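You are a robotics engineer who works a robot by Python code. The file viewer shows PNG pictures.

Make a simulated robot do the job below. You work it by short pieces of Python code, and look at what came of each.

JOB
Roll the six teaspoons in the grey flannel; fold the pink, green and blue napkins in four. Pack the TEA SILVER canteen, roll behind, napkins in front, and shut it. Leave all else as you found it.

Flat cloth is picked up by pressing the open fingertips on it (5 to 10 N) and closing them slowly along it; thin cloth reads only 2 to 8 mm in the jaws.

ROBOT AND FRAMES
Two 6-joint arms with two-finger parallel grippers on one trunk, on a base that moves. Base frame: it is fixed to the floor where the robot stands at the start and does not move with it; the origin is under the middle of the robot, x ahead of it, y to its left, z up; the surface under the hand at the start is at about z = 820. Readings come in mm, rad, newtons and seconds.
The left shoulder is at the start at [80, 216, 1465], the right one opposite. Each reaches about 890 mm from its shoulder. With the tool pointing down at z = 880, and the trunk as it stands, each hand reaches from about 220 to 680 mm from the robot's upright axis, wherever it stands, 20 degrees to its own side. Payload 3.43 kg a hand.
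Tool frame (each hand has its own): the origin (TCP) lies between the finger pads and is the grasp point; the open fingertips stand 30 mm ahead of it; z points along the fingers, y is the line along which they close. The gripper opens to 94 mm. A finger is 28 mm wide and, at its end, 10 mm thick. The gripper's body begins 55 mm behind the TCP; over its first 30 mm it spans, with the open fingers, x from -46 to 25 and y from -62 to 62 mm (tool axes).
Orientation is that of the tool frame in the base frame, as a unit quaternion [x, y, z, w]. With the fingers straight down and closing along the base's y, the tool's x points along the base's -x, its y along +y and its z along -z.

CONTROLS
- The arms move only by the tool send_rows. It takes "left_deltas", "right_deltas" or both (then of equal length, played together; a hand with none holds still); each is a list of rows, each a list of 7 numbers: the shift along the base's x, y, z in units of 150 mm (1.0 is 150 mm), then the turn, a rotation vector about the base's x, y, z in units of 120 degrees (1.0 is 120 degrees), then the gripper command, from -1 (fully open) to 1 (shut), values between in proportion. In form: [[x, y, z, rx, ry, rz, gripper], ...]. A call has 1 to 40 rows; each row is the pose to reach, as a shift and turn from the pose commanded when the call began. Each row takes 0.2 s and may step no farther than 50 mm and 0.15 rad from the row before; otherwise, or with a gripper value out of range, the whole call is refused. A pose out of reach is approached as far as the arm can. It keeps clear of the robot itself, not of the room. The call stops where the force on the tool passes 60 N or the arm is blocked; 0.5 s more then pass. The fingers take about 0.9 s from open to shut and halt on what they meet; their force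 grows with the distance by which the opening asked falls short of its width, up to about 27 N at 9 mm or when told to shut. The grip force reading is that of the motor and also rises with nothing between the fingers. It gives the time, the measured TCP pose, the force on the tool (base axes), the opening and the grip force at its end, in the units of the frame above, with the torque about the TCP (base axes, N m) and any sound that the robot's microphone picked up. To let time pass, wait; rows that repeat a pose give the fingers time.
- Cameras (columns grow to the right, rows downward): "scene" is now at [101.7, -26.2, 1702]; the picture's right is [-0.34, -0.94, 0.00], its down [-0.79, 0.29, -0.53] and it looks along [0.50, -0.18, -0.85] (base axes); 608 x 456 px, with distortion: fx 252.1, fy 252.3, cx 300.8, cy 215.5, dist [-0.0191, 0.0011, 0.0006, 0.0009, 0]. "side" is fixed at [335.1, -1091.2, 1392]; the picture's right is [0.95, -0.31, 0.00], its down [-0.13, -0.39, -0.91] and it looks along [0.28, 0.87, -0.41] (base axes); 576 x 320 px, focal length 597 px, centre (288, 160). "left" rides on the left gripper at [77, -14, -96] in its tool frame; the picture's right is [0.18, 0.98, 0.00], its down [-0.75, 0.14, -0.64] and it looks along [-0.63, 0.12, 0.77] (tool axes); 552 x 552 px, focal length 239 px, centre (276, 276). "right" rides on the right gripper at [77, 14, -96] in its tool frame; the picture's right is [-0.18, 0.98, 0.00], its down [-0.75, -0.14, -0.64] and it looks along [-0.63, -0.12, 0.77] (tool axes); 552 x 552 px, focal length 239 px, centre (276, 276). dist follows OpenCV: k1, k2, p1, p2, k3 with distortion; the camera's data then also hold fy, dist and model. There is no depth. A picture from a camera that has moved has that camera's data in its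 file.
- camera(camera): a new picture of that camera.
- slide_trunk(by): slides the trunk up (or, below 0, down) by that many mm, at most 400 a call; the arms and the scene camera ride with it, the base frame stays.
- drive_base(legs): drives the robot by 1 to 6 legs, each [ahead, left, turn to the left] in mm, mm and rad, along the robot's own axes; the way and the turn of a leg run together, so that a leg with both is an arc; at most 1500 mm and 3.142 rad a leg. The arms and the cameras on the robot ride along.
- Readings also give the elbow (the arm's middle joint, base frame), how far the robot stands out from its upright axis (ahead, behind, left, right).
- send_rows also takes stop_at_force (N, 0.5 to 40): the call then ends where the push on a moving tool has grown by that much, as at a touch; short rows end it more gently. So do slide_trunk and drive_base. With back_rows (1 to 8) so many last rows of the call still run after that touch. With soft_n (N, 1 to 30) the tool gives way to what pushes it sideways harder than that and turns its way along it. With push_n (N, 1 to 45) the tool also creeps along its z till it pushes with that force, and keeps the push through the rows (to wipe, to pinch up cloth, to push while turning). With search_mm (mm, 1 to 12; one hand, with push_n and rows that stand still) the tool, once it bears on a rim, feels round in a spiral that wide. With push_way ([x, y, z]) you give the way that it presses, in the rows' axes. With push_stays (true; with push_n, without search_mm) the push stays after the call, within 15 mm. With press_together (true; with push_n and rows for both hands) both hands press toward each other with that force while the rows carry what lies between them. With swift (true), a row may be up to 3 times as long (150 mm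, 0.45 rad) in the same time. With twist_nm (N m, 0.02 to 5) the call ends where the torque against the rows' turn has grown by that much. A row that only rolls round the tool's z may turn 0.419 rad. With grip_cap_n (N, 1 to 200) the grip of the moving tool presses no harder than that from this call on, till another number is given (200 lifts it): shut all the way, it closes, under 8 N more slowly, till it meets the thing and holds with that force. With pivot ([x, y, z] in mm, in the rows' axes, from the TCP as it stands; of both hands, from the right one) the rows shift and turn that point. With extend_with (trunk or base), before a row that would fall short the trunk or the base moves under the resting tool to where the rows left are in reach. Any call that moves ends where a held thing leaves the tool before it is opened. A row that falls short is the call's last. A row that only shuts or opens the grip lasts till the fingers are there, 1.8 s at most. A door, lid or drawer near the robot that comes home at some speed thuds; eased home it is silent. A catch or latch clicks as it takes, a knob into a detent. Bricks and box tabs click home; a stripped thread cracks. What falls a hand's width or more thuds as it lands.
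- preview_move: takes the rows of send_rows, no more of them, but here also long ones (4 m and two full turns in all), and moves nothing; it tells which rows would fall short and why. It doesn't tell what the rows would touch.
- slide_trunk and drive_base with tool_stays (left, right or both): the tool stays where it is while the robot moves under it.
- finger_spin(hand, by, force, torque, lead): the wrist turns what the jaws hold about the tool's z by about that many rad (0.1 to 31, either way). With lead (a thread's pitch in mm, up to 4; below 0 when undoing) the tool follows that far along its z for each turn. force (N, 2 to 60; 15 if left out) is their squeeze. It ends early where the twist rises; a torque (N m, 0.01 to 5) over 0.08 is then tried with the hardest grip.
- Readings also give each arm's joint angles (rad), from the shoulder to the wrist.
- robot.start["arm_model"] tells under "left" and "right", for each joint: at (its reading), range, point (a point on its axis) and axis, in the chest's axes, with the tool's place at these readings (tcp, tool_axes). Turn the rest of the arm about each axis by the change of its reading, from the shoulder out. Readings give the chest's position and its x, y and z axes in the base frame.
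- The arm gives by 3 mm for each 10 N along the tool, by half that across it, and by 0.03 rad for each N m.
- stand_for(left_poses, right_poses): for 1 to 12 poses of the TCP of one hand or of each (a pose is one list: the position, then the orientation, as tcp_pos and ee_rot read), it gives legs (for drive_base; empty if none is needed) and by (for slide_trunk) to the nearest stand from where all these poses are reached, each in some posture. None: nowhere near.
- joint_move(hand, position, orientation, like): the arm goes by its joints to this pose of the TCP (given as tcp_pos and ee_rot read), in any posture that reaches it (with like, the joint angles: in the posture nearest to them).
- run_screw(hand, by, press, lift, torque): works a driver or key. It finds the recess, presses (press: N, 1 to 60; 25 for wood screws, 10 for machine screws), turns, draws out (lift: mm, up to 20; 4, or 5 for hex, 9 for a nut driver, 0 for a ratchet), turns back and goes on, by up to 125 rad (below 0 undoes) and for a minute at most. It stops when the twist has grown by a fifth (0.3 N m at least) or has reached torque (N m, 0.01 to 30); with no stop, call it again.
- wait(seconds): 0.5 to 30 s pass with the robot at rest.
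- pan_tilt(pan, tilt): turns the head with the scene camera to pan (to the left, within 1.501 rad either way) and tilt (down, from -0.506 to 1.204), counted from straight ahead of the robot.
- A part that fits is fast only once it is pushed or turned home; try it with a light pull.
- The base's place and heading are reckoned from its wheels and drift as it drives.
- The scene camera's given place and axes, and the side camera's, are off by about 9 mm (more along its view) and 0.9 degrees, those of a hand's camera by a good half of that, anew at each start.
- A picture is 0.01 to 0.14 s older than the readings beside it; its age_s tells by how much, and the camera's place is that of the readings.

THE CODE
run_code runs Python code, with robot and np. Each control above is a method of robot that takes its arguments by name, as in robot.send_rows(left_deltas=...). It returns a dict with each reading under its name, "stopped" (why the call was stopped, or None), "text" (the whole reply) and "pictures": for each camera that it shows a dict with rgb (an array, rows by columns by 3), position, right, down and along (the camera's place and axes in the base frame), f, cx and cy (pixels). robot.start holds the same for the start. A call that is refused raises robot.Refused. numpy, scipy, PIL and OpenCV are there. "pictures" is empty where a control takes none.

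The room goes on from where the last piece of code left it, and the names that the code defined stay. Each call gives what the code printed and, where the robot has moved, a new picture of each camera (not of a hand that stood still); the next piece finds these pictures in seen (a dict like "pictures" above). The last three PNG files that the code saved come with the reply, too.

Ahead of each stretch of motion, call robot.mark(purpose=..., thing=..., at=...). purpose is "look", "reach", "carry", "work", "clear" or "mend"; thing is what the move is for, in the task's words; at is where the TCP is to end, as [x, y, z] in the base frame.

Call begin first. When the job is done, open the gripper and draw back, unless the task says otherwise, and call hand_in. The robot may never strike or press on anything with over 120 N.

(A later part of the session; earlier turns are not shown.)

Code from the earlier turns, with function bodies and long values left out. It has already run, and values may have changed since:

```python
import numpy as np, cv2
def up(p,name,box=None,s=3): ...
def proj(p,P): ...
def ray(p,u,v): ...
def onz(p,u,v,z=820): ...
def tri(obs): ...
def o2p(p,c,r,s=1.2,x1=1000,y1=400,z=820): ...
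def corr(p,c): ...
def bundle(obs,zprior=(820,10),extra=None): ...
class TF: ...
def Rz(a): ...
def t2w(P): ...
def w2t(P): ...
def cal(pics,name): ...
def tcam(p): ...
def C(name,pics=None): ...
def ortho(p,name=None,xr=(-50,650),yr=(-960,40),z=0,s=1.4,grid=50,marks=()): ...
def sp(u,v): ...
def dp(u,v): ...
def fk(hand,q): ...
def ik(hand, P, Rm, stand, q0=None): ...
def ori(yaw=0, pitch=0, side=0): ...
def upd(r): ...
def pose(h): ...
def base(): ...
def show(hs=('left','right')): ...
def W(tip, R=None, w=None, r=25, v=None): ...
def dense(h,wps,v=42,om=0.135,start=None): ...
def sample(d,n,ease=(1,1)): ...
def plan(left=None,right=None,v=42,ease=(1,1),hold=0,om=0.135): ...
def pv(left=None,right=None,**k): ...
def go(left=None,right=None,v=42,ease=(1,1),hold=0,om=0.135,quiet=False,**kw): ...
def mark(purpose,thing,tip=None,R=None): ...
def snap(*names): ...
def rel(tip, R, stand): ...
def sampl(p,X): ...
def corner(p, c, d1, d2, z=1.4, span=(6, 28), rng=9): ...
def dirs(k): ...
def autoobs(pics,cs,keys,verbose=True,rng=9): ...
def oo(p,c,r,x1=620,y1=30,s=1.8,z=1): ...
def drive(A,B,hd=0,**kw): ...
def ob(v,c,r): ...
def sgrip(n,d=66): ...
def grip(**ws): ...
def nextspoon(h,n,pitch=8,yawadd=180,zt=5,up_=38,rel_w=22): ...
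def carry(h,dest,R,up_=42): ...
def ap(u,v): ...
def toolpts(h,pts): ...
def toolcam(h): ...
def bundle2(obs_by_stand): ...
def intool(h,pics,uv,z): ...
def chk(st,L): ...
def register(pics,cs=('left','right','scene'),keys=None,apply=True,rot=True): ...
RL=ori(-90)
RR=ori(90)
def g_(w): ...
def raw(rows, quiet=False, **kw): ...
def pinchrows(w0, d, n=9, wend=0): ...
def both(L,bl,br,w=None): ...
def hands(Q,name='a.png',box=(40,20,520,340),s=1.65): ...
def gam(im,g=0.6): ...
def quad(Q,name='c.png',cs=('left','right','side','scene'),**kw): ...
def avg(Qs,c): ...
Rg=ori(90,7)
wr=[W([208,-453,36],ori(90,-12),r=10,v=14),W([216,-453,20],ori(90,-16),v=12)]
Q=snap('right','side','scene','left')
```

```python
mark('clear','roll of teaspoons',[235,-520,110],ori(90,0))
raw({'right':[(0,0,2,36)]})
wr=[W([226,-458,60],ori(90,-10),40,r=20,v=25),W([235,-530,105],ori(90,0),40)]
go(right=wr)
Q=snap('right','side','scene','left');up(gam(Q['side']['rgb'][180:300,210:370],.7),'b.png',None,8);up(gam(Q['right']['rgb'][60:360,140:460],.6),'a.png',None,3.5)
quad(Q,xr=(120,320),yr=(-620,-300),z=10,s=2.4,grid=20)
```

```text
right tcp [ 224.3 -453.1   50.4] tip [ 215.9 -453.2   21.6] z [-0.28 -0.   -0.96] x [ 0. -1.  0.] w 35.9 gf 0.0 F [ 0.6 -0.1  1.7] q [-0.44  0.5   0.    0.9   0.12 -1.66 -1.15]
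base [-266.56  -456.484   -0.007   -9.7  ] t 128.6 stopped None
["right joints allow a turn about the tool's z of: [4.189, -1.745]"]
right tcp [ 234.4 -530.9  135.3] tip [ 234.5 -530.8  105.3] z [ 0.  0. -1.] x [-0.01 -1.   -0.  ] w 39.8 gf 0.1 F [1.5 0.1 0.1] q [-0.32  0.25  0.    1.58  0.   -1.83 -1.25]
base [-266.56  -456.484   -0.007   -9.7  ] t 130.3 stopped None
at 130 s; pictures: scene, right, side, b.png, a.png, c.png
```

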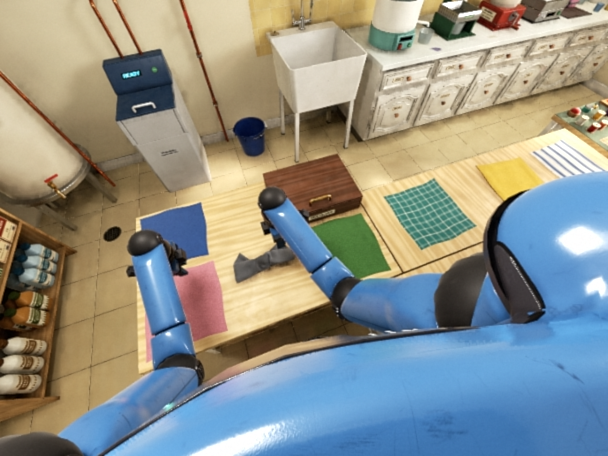

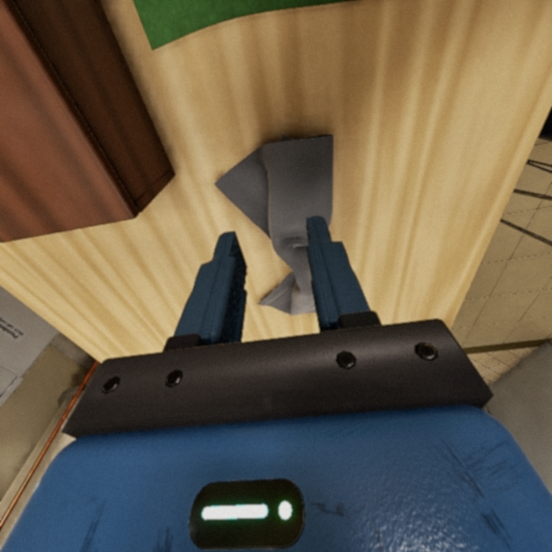

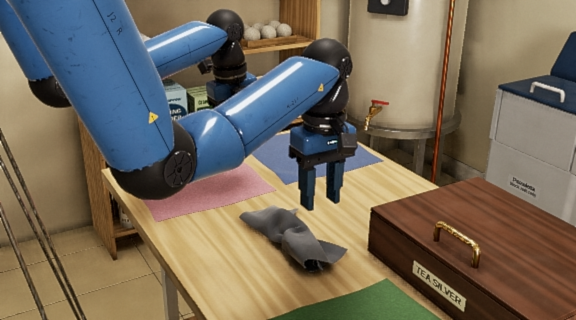

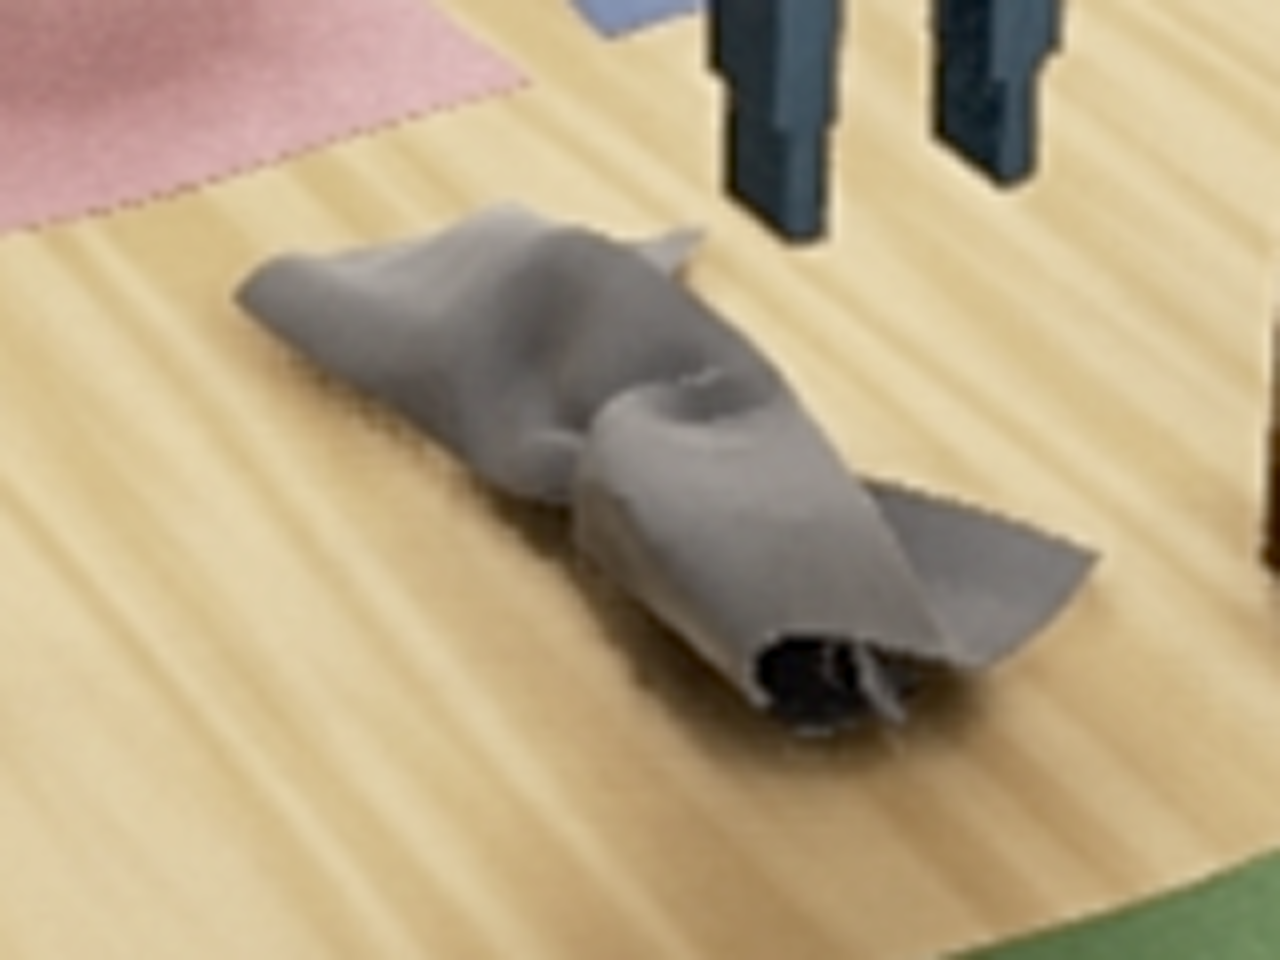

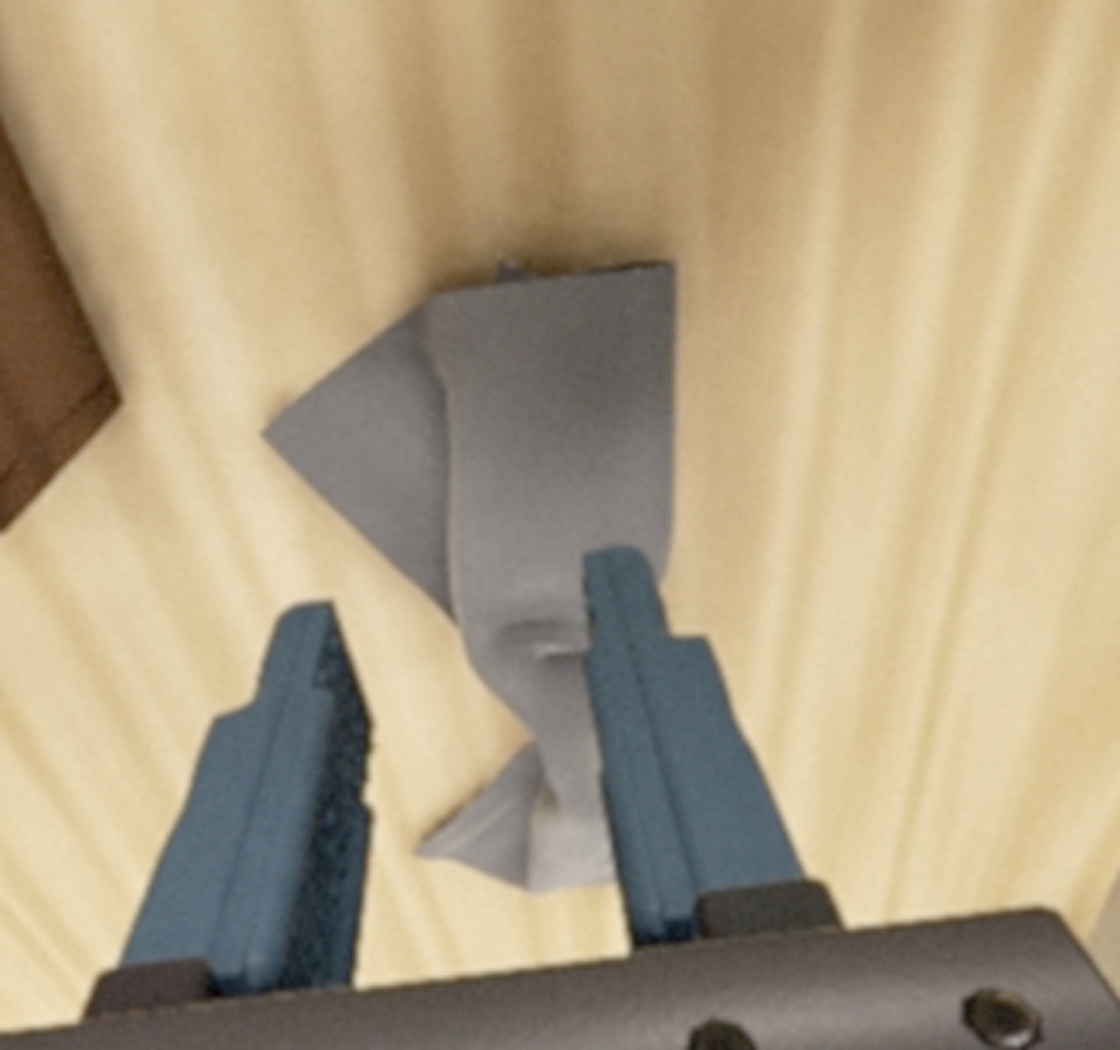

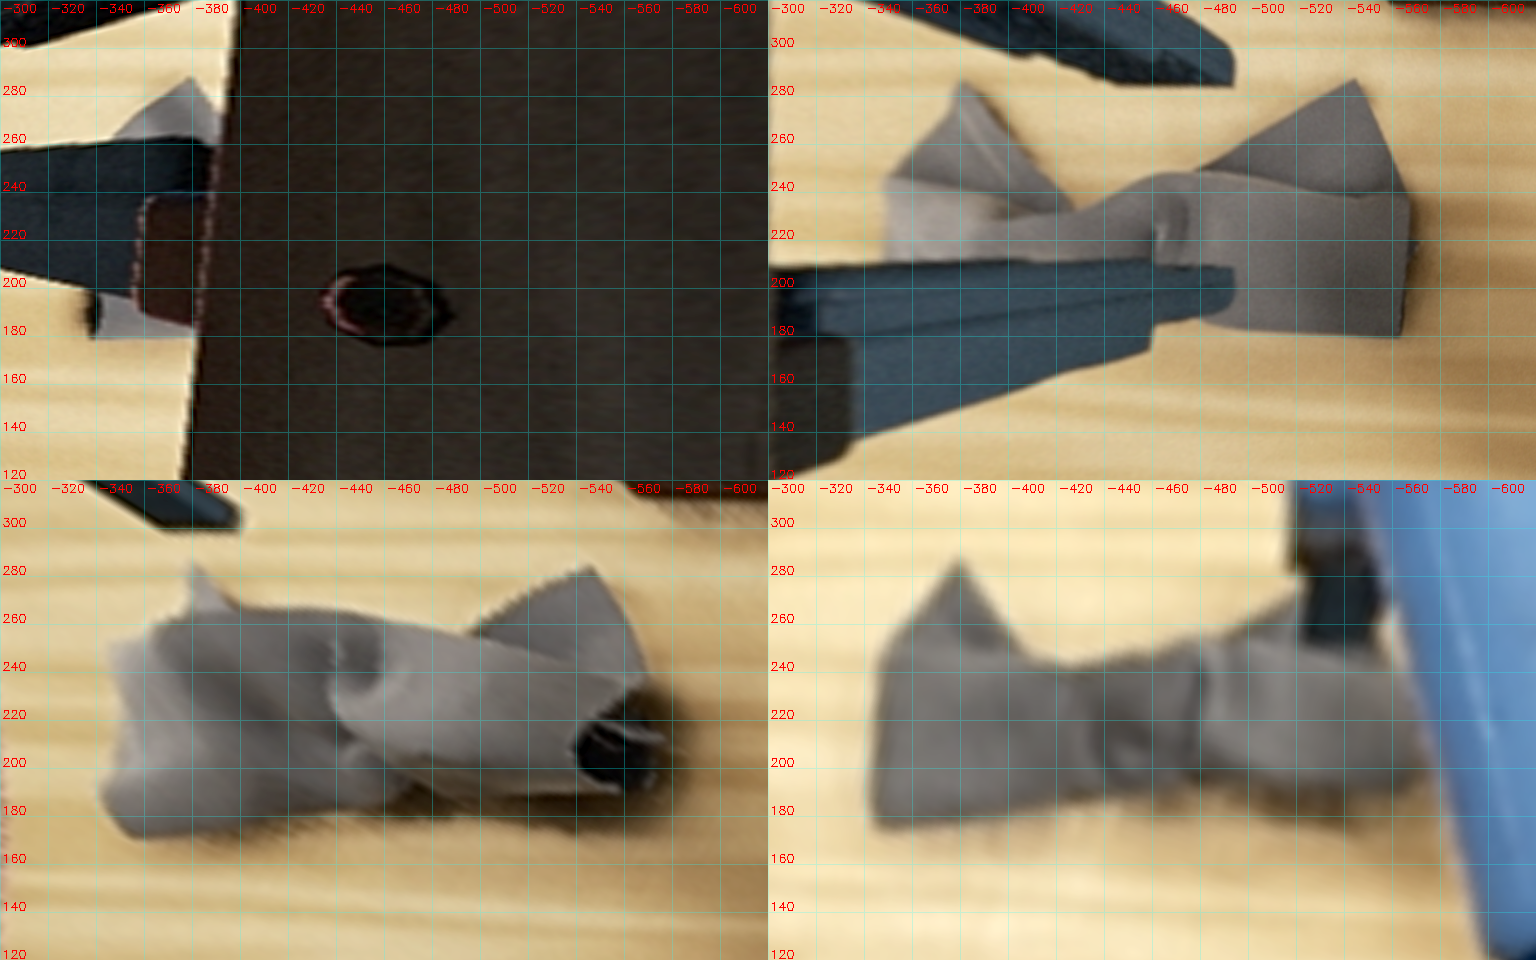

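```python
wl=[W([215,-340,70],ori(-90,4),80,r=25),W([213,-361,40],ori(-90,4),80,r=12),W([213,-361,6],ori(-90,4),80,v=18)]
wr=[W([214,-548,60],ori(90,4),76,r=20),W([211,-548,6],ori(90,4),76,v=18)]
r=pv(wl,wr)
if 'every row' in r['text']:
    mark('mend','roll of teaspoons',[211,-548,6],ori(90,4));go(wl,wr)
    Q=snap('left','right','side','scene');up(gam(Q['side']['rgb'][180:320,190:370],.8),'b.png',None,7)
    up(gam(np.hstack([Q[h]['rgb'][60:340,60:500] for h in('left','right')]),.7),'a.png',None,1.8)
```

```text
8 rows: every row is in reach
["left joints allow a turn about the tool's z of: [1.745, -4.189]", "right joints allow a turn about the tool's z of: [4.189, -1.745]"]
left tcp [ 210.6 -361.1   35.9] tip [ 212.9 -361.2    6. ] z [ 0.08 -0.   -1.  ] x [-0.  1. -0.] w 80.3 gf 0.0 F [ 1.  -0.2  1.8] q [-0.31  0.13  0.    1.43 -0.02 -1.49 -1.25]
right tcp [ 209.4 -546.8   35.5] tip [ 211.5 -547.     5.6] z [ 0.07 -0.01 -1.  ] x [ 0.   -1.    0.01] w 75.9 gf 0.1 F [0.7 0.1 0.6] q [-0.31  0.13  0.    1.43 -0.03 -1.49 -1.26]
base [-266.56  -456.484   -0.007   -9.7  ] t 132.7 stopped None
at 133 s; pictures: scene, right, left, side, b.png, a.png
```

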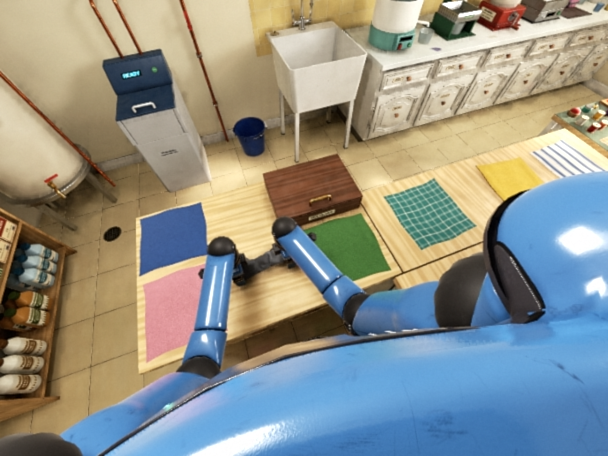

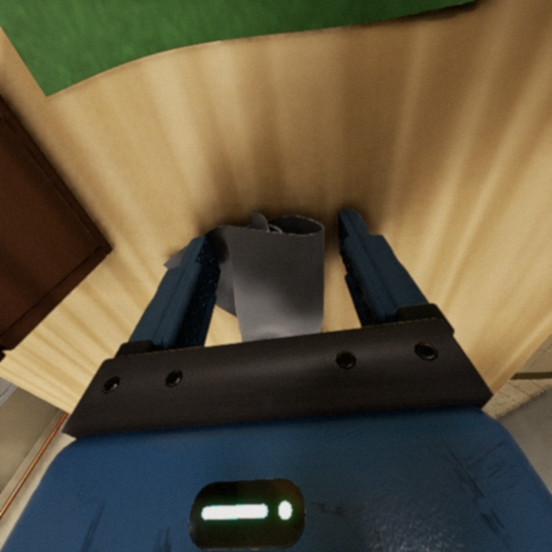

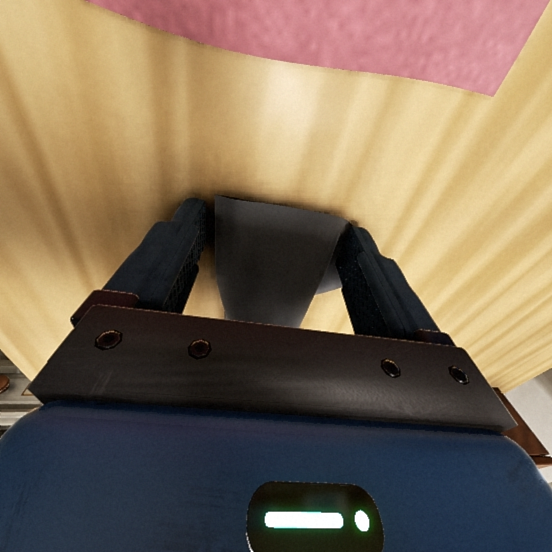

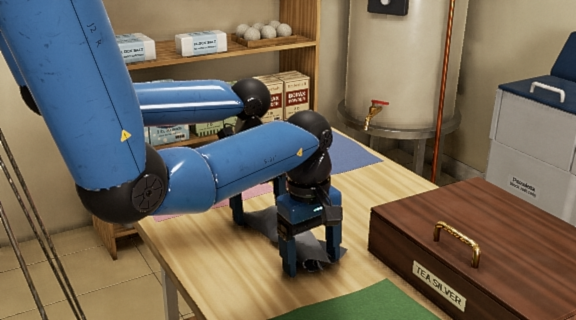

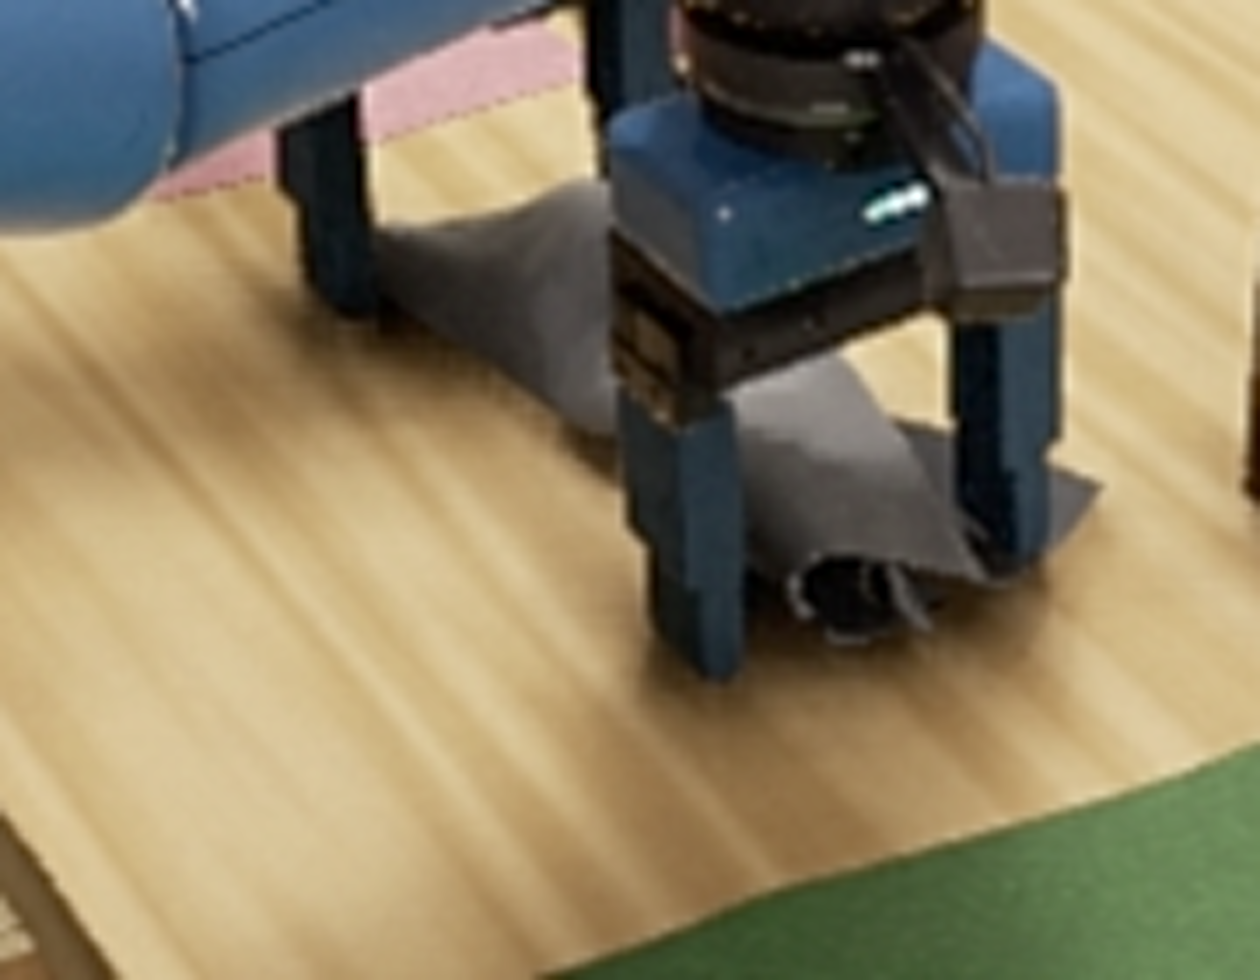

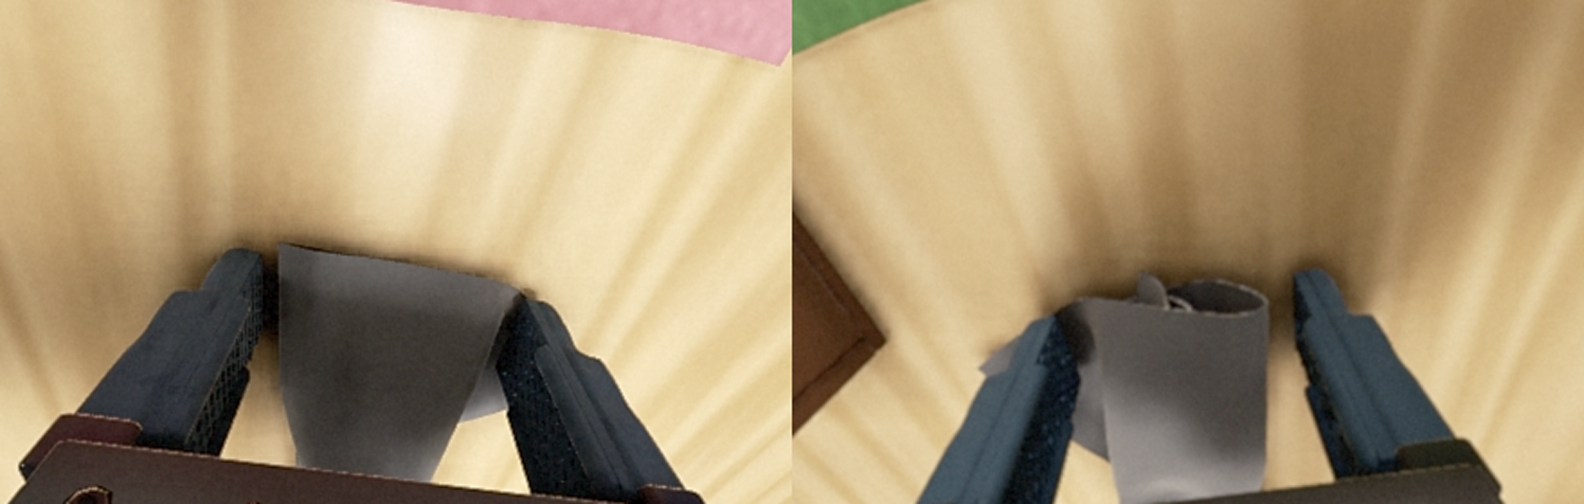

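```python
Qs=[snap('right','side') for i in range(5)]
up(gam(avg(Qs,'right')[190:270,190:350],0.6),'a.png',None,9)
up(gam(avg(Qs,'side')[245:285,290:345],0.5),'b.png',None,20)
```

```text
at 133 s; pictures: a.png, b.png
```

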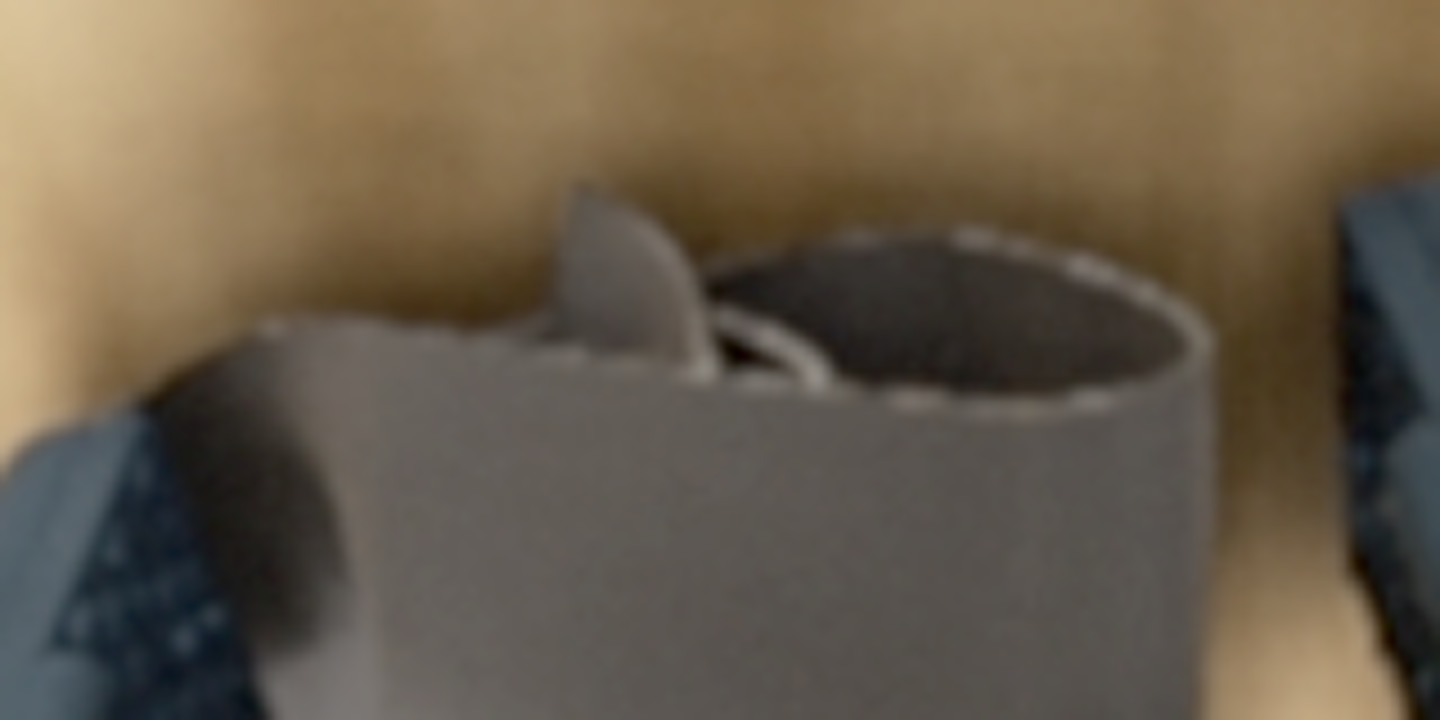

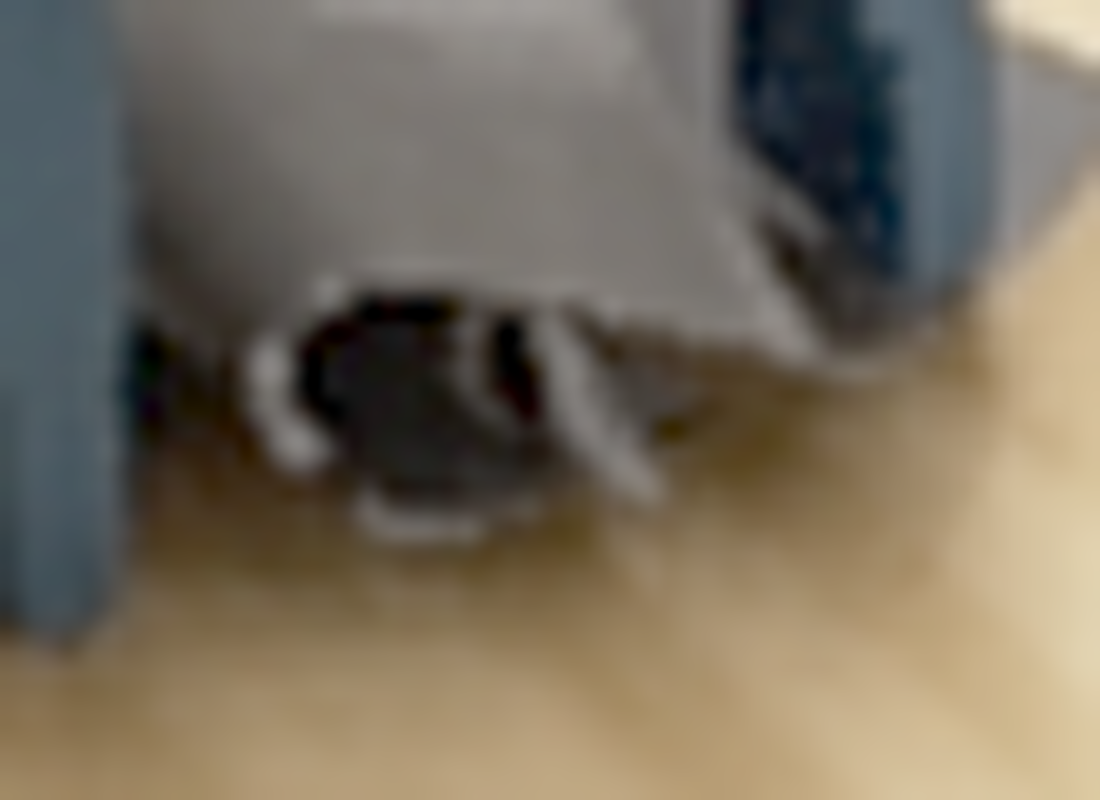

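```python
wl=[W([215,-365,46],RL,60,r=14),W([262,-385,44],RL,22,r=14),W([262.5,-385,4],RL,22,v=18)]
wr=[W([213,-545,48],RR,60,r=14),W([259,-530,46],RR,21,r=14),W([260,-529.5,4],RR,21,v=18)]
r=pv(wl,wr)
if 'every row' in r['text']:
    mark('mend','grey flannel',[260,-529.5,2],RR);go(wl,wr)
    Q=snap('left','right','side','scene');up(gam(Q['side']['rgb'][170:300,220:400],.8),'b.png',None,7)
    up(gam(np.hstack([Q[h]['rgb'][100:340,120:440] for h in('left','right')]),.7),'a.png',None,2.5)
```

```text
7 rows: every row is in reach
["left joints allow a turn about the tool's z of: [1.745, -4.189]", "right joints allow a turn about the tool's z of: [4.189, -1.745]"]
left tcp [ 261.4 -385.1   34.7] tip [ 261.3 -385.     4.7] z [-0.  0. -1.] x [0.01 1.   0.  ] w 22.4 gf 0.0 F [0.5 0.6 1.4] q [-0.32  0.35  0.    1.12 -0.   -1.48 -1.25]
right tcp [ 259.5 -529.8   35.8] tip [ 259.4 -529.8    5.8] z [-0.  0. -1.] x [ 0. -1. -0.] w 31.2 gf 0.0 F [-0.8 -1.2  7.7] q [-0.3   0.34  0.    1.14  0.   -1.48 -1.27]
base [-266.56  -456.484   -0.007   -9.7  ] t 134.9 stopped None
at 136 s; pictures: scene, right, left, side, b.png, a.png
```

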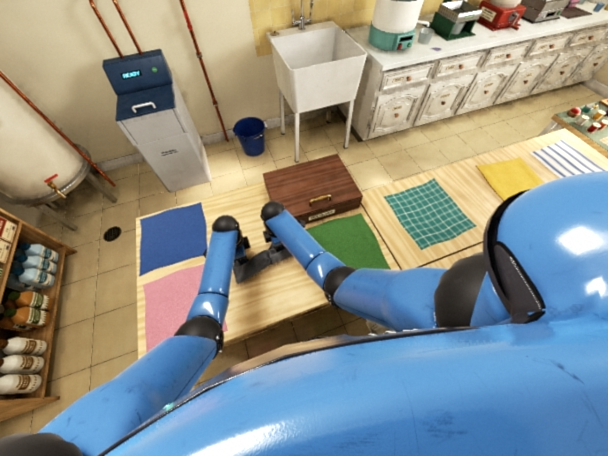

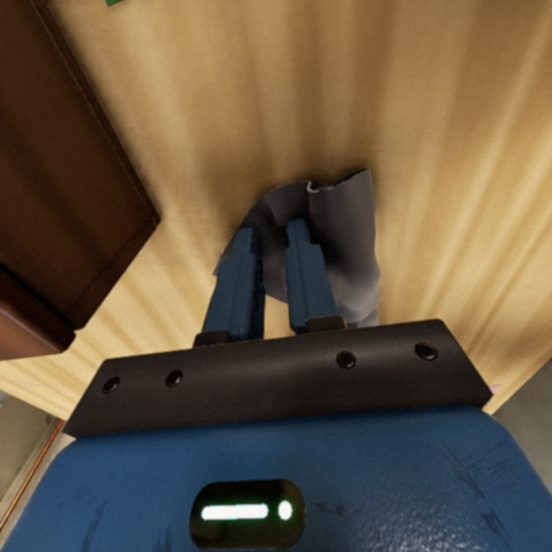

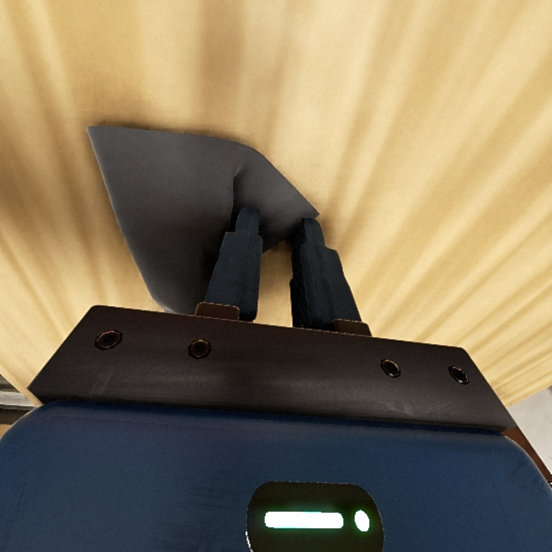

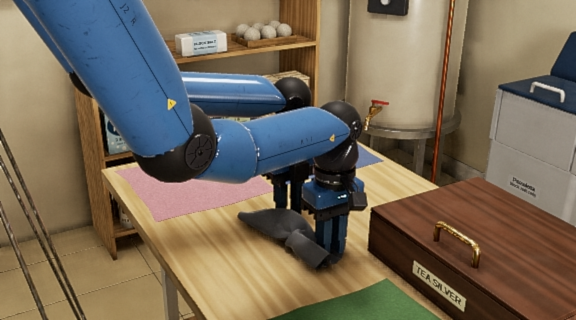

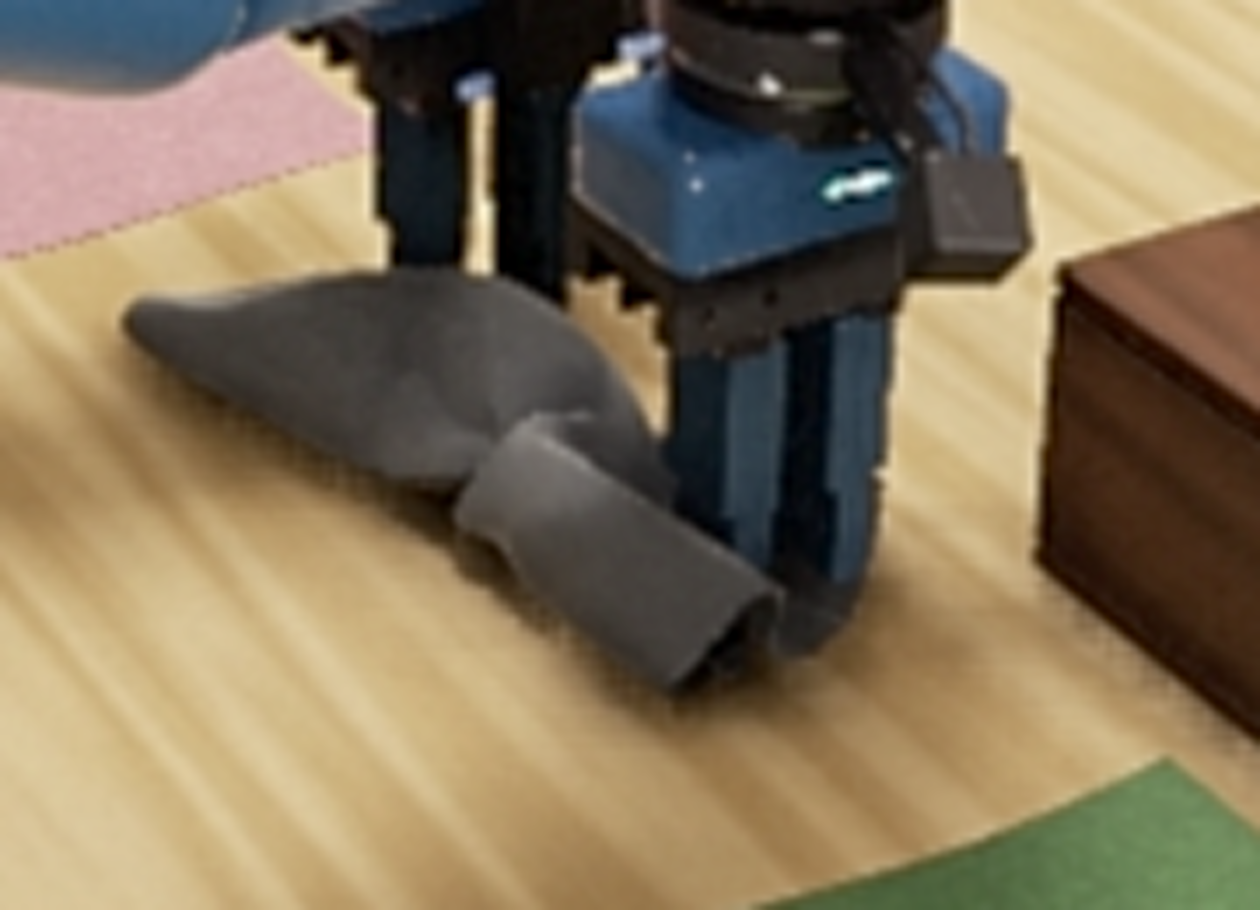

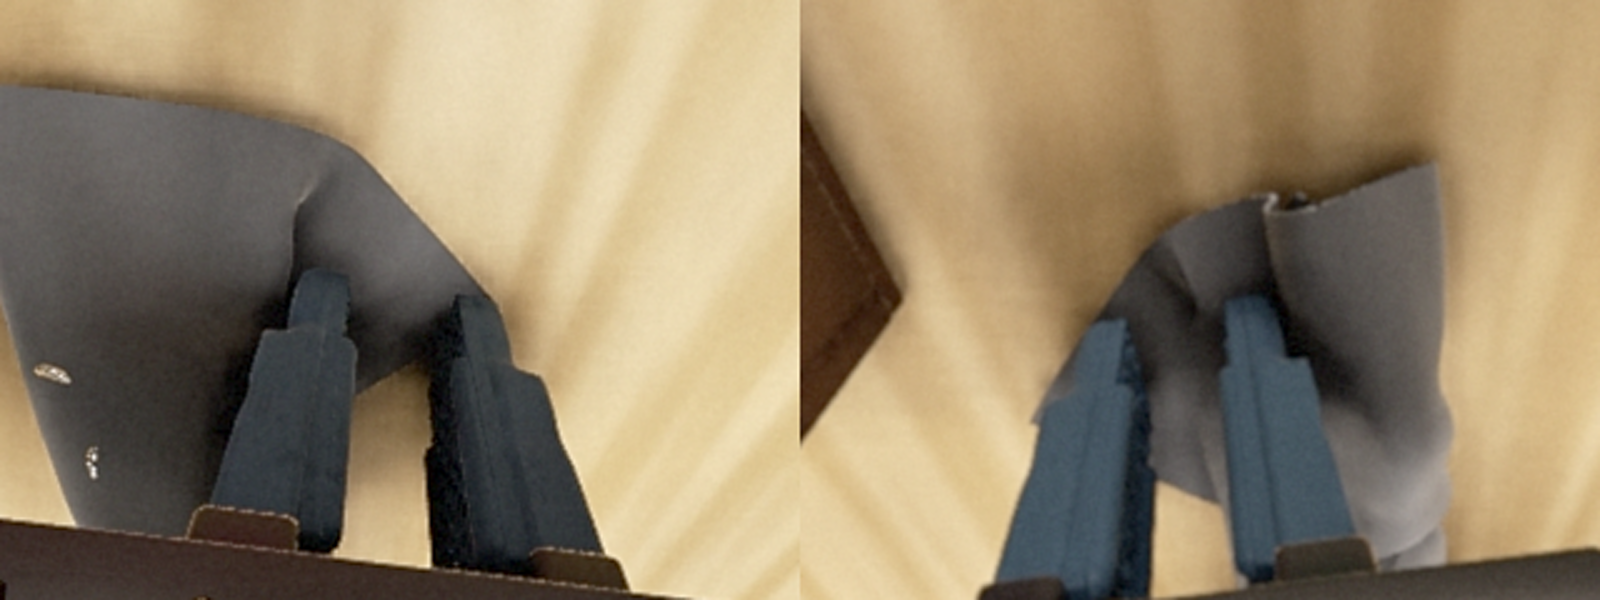

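```python
raw({'left':[(0,0,0,22),(0,0,0,22),(0,0,0,0)],'right':[(0,0,0,31),(0,0,0,31),(0,0,0,0)]},push_n=6,grip_cap_n=200)
Q=snap('left','right','side','scene');up(gam(Q['side']['rgb'][170:300,220:400],.8),'b.png',None,7)
up(gam(np.hstack([Q[h]['rgb'][100:340,120:440] for h in('left','right')]),.7),'a.png',None,2.5)
```

```text
['left_mean force: [0.08, 0.7, 5.3]', 'right_mean force: [0.17, -0.11, 5.75]']
left tcp [ 261.8 -385.    31.8] tip [ 261.9 -385.     1.8] z [ 0.  0. -1.] x [0.01 1.   0.  ] w 0.0 gf 21.6 F [0.4 0.4 7.8] q [-0.32  0.35  0.    1.11 -0.   -1.46 -1.26]
right tcp [ 259.5 -529.7   33.7] tip [ 259.3 -529.6    3.7] z [-0.  0. -1.] x [ 0. -1. -0.] w 0.0 gf 21.3 F [0.1 0.5 5.4] q [-0.3   0.34  0.    1.13  0.   -1.48 -1.27]
base [-266.56  -456.484   -0.007   -9.6  ] t 138.4 stopped None
at 138 s; pictures: scene, right, left, side, b.png, a.png
```

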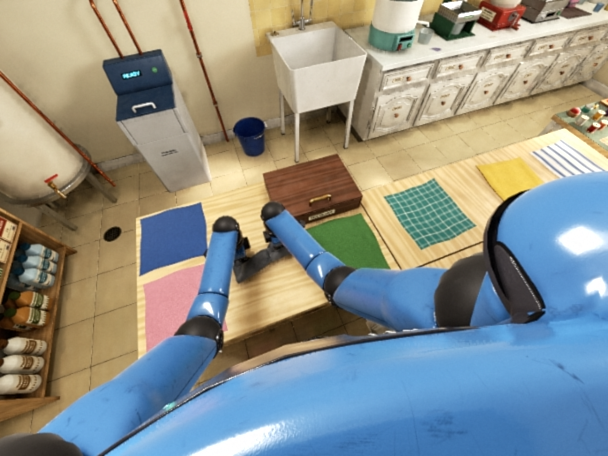

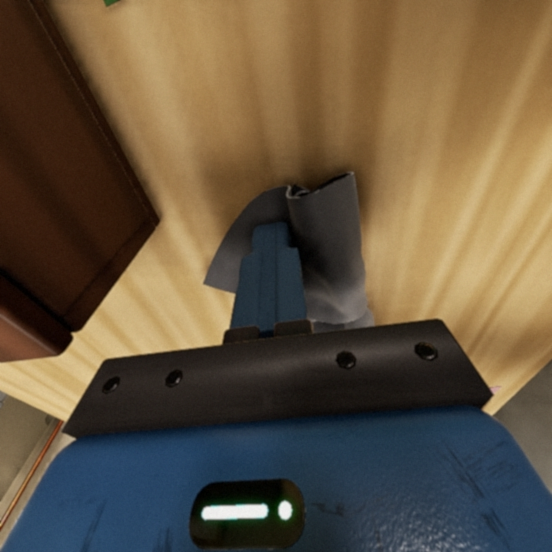

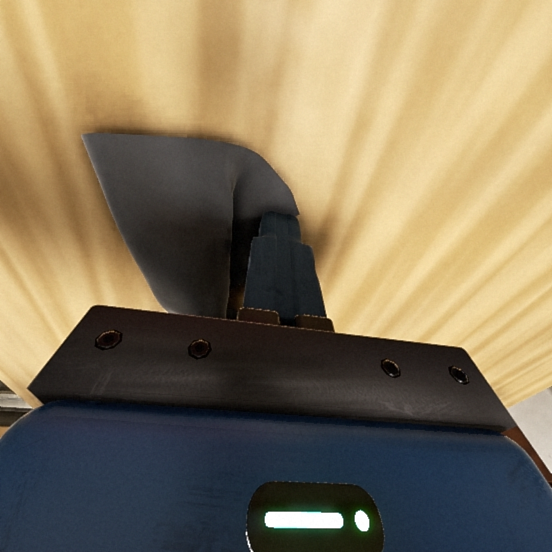

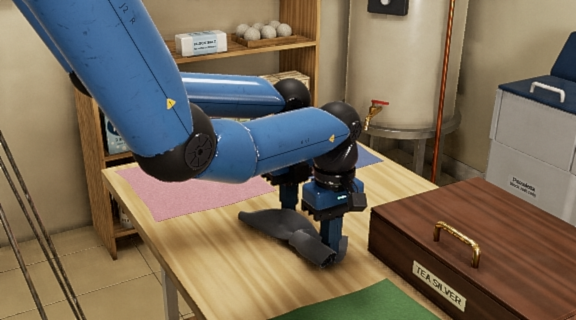

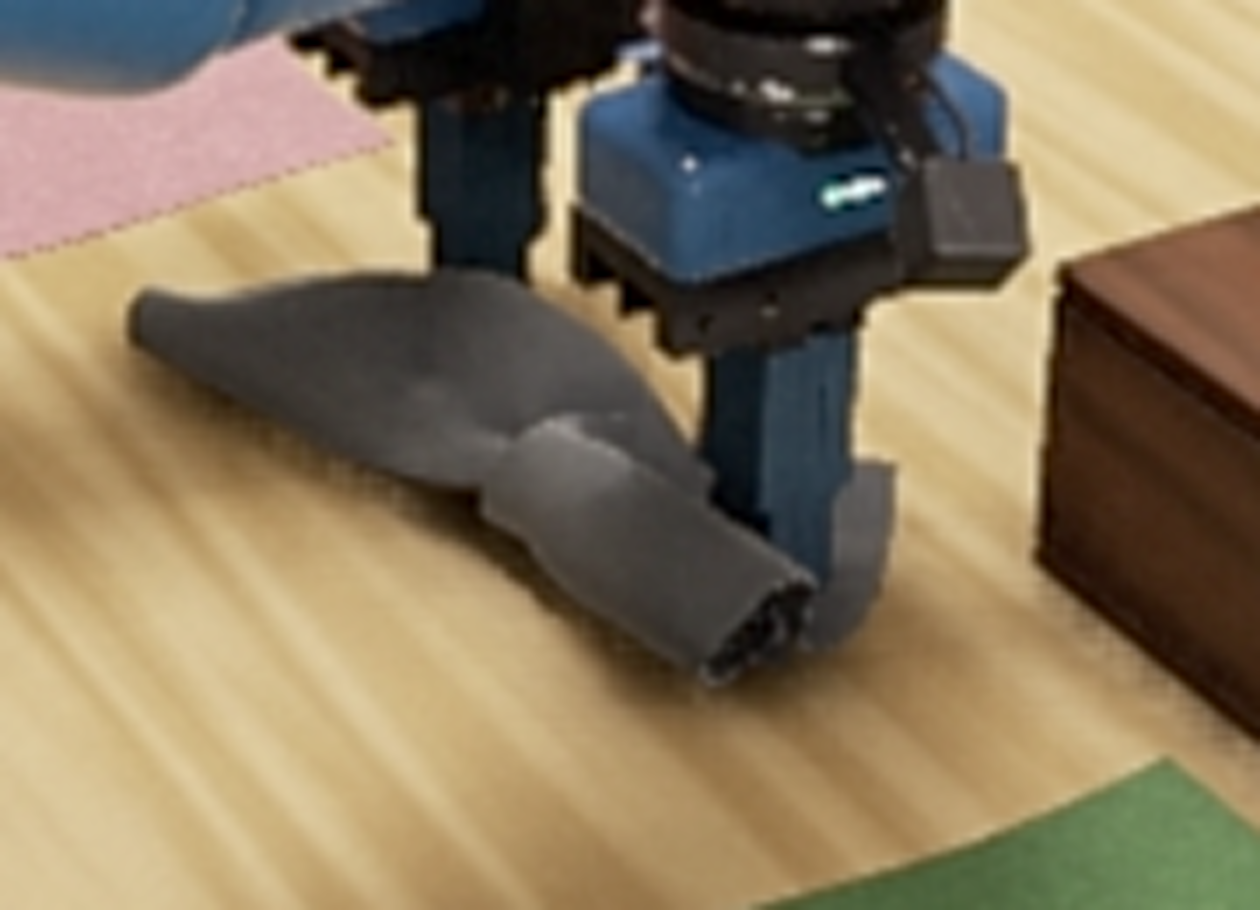

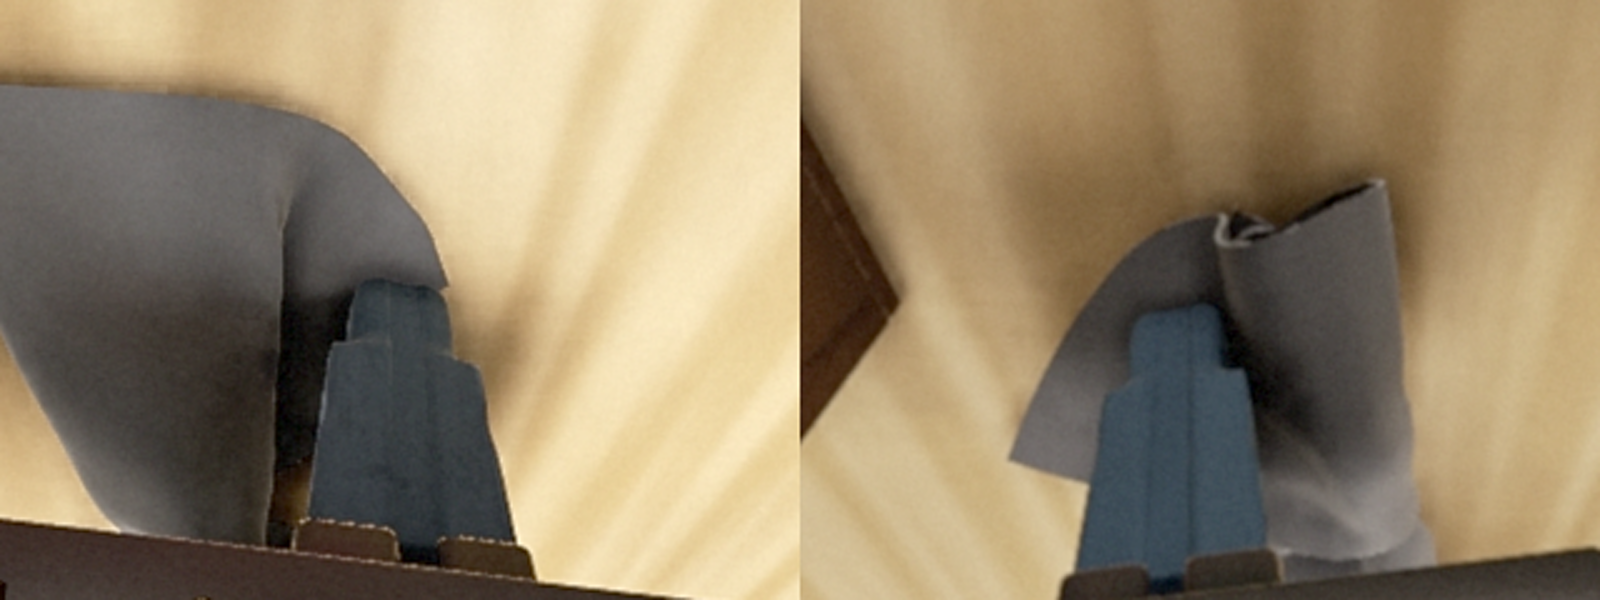

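```python
wl=[W([262,-385,20],RL,0,r=0,v=12),W([262,-385,42],RL,24,v=12)]
wr=[W([259.5,-529.5,22],RR,0,r=0,v=12),W([259.5,-529.5,44],RR,24,v=12)]
go(wl,wr)
Q=snap('left','right','side','scene');up(gam(Q['side']['rgb'][170:300,220:400],.8),'b.png',None,7)
up(gam(np.hstack([Q[h]['rgb'][100:340,120:440] for h in('left','right')]),.7),'a.png',None,2.5)
quad(Q,xr=(150,330),yr=(-620,-300),z=2,s=2.4,grid=20)
```

```text
["left joints allow a turn about the tool's z of: [1.745, -4.189]", "right joints allow a turn about the tool's z of: [4.189, -1.745]"]
left tcp [ 262.4 -384.4   70.2] tip [ 262.4 -384.6   40.2] z [-0.   -0.01 -1.  ] x [-0.    1.   -0.01] w 23.9 gf 0.1 F [ 0.2  1.  -0.6] q [-0.31  0.33  0.    1.26  0.   -1.6  -1.25]
right tcp [ 259.7 -529.9   71.6] tip [ 259.9 -529.9   41.6] z [ 0.01 -0.   -1.  ] x [ 0. -1.  0.] w 23.7 gf 0.0 F [ 1.5 -0.2 -0.8] q [-0.3   0.31  0.    1.29 -0.   -1.6  -1.27]
base [-266.56  -456.484   -0.007   -9.7  ] t 139.8 stopped None
at 140 s; pictures: scene, right, left, side, b.png, a.png, c.png
```

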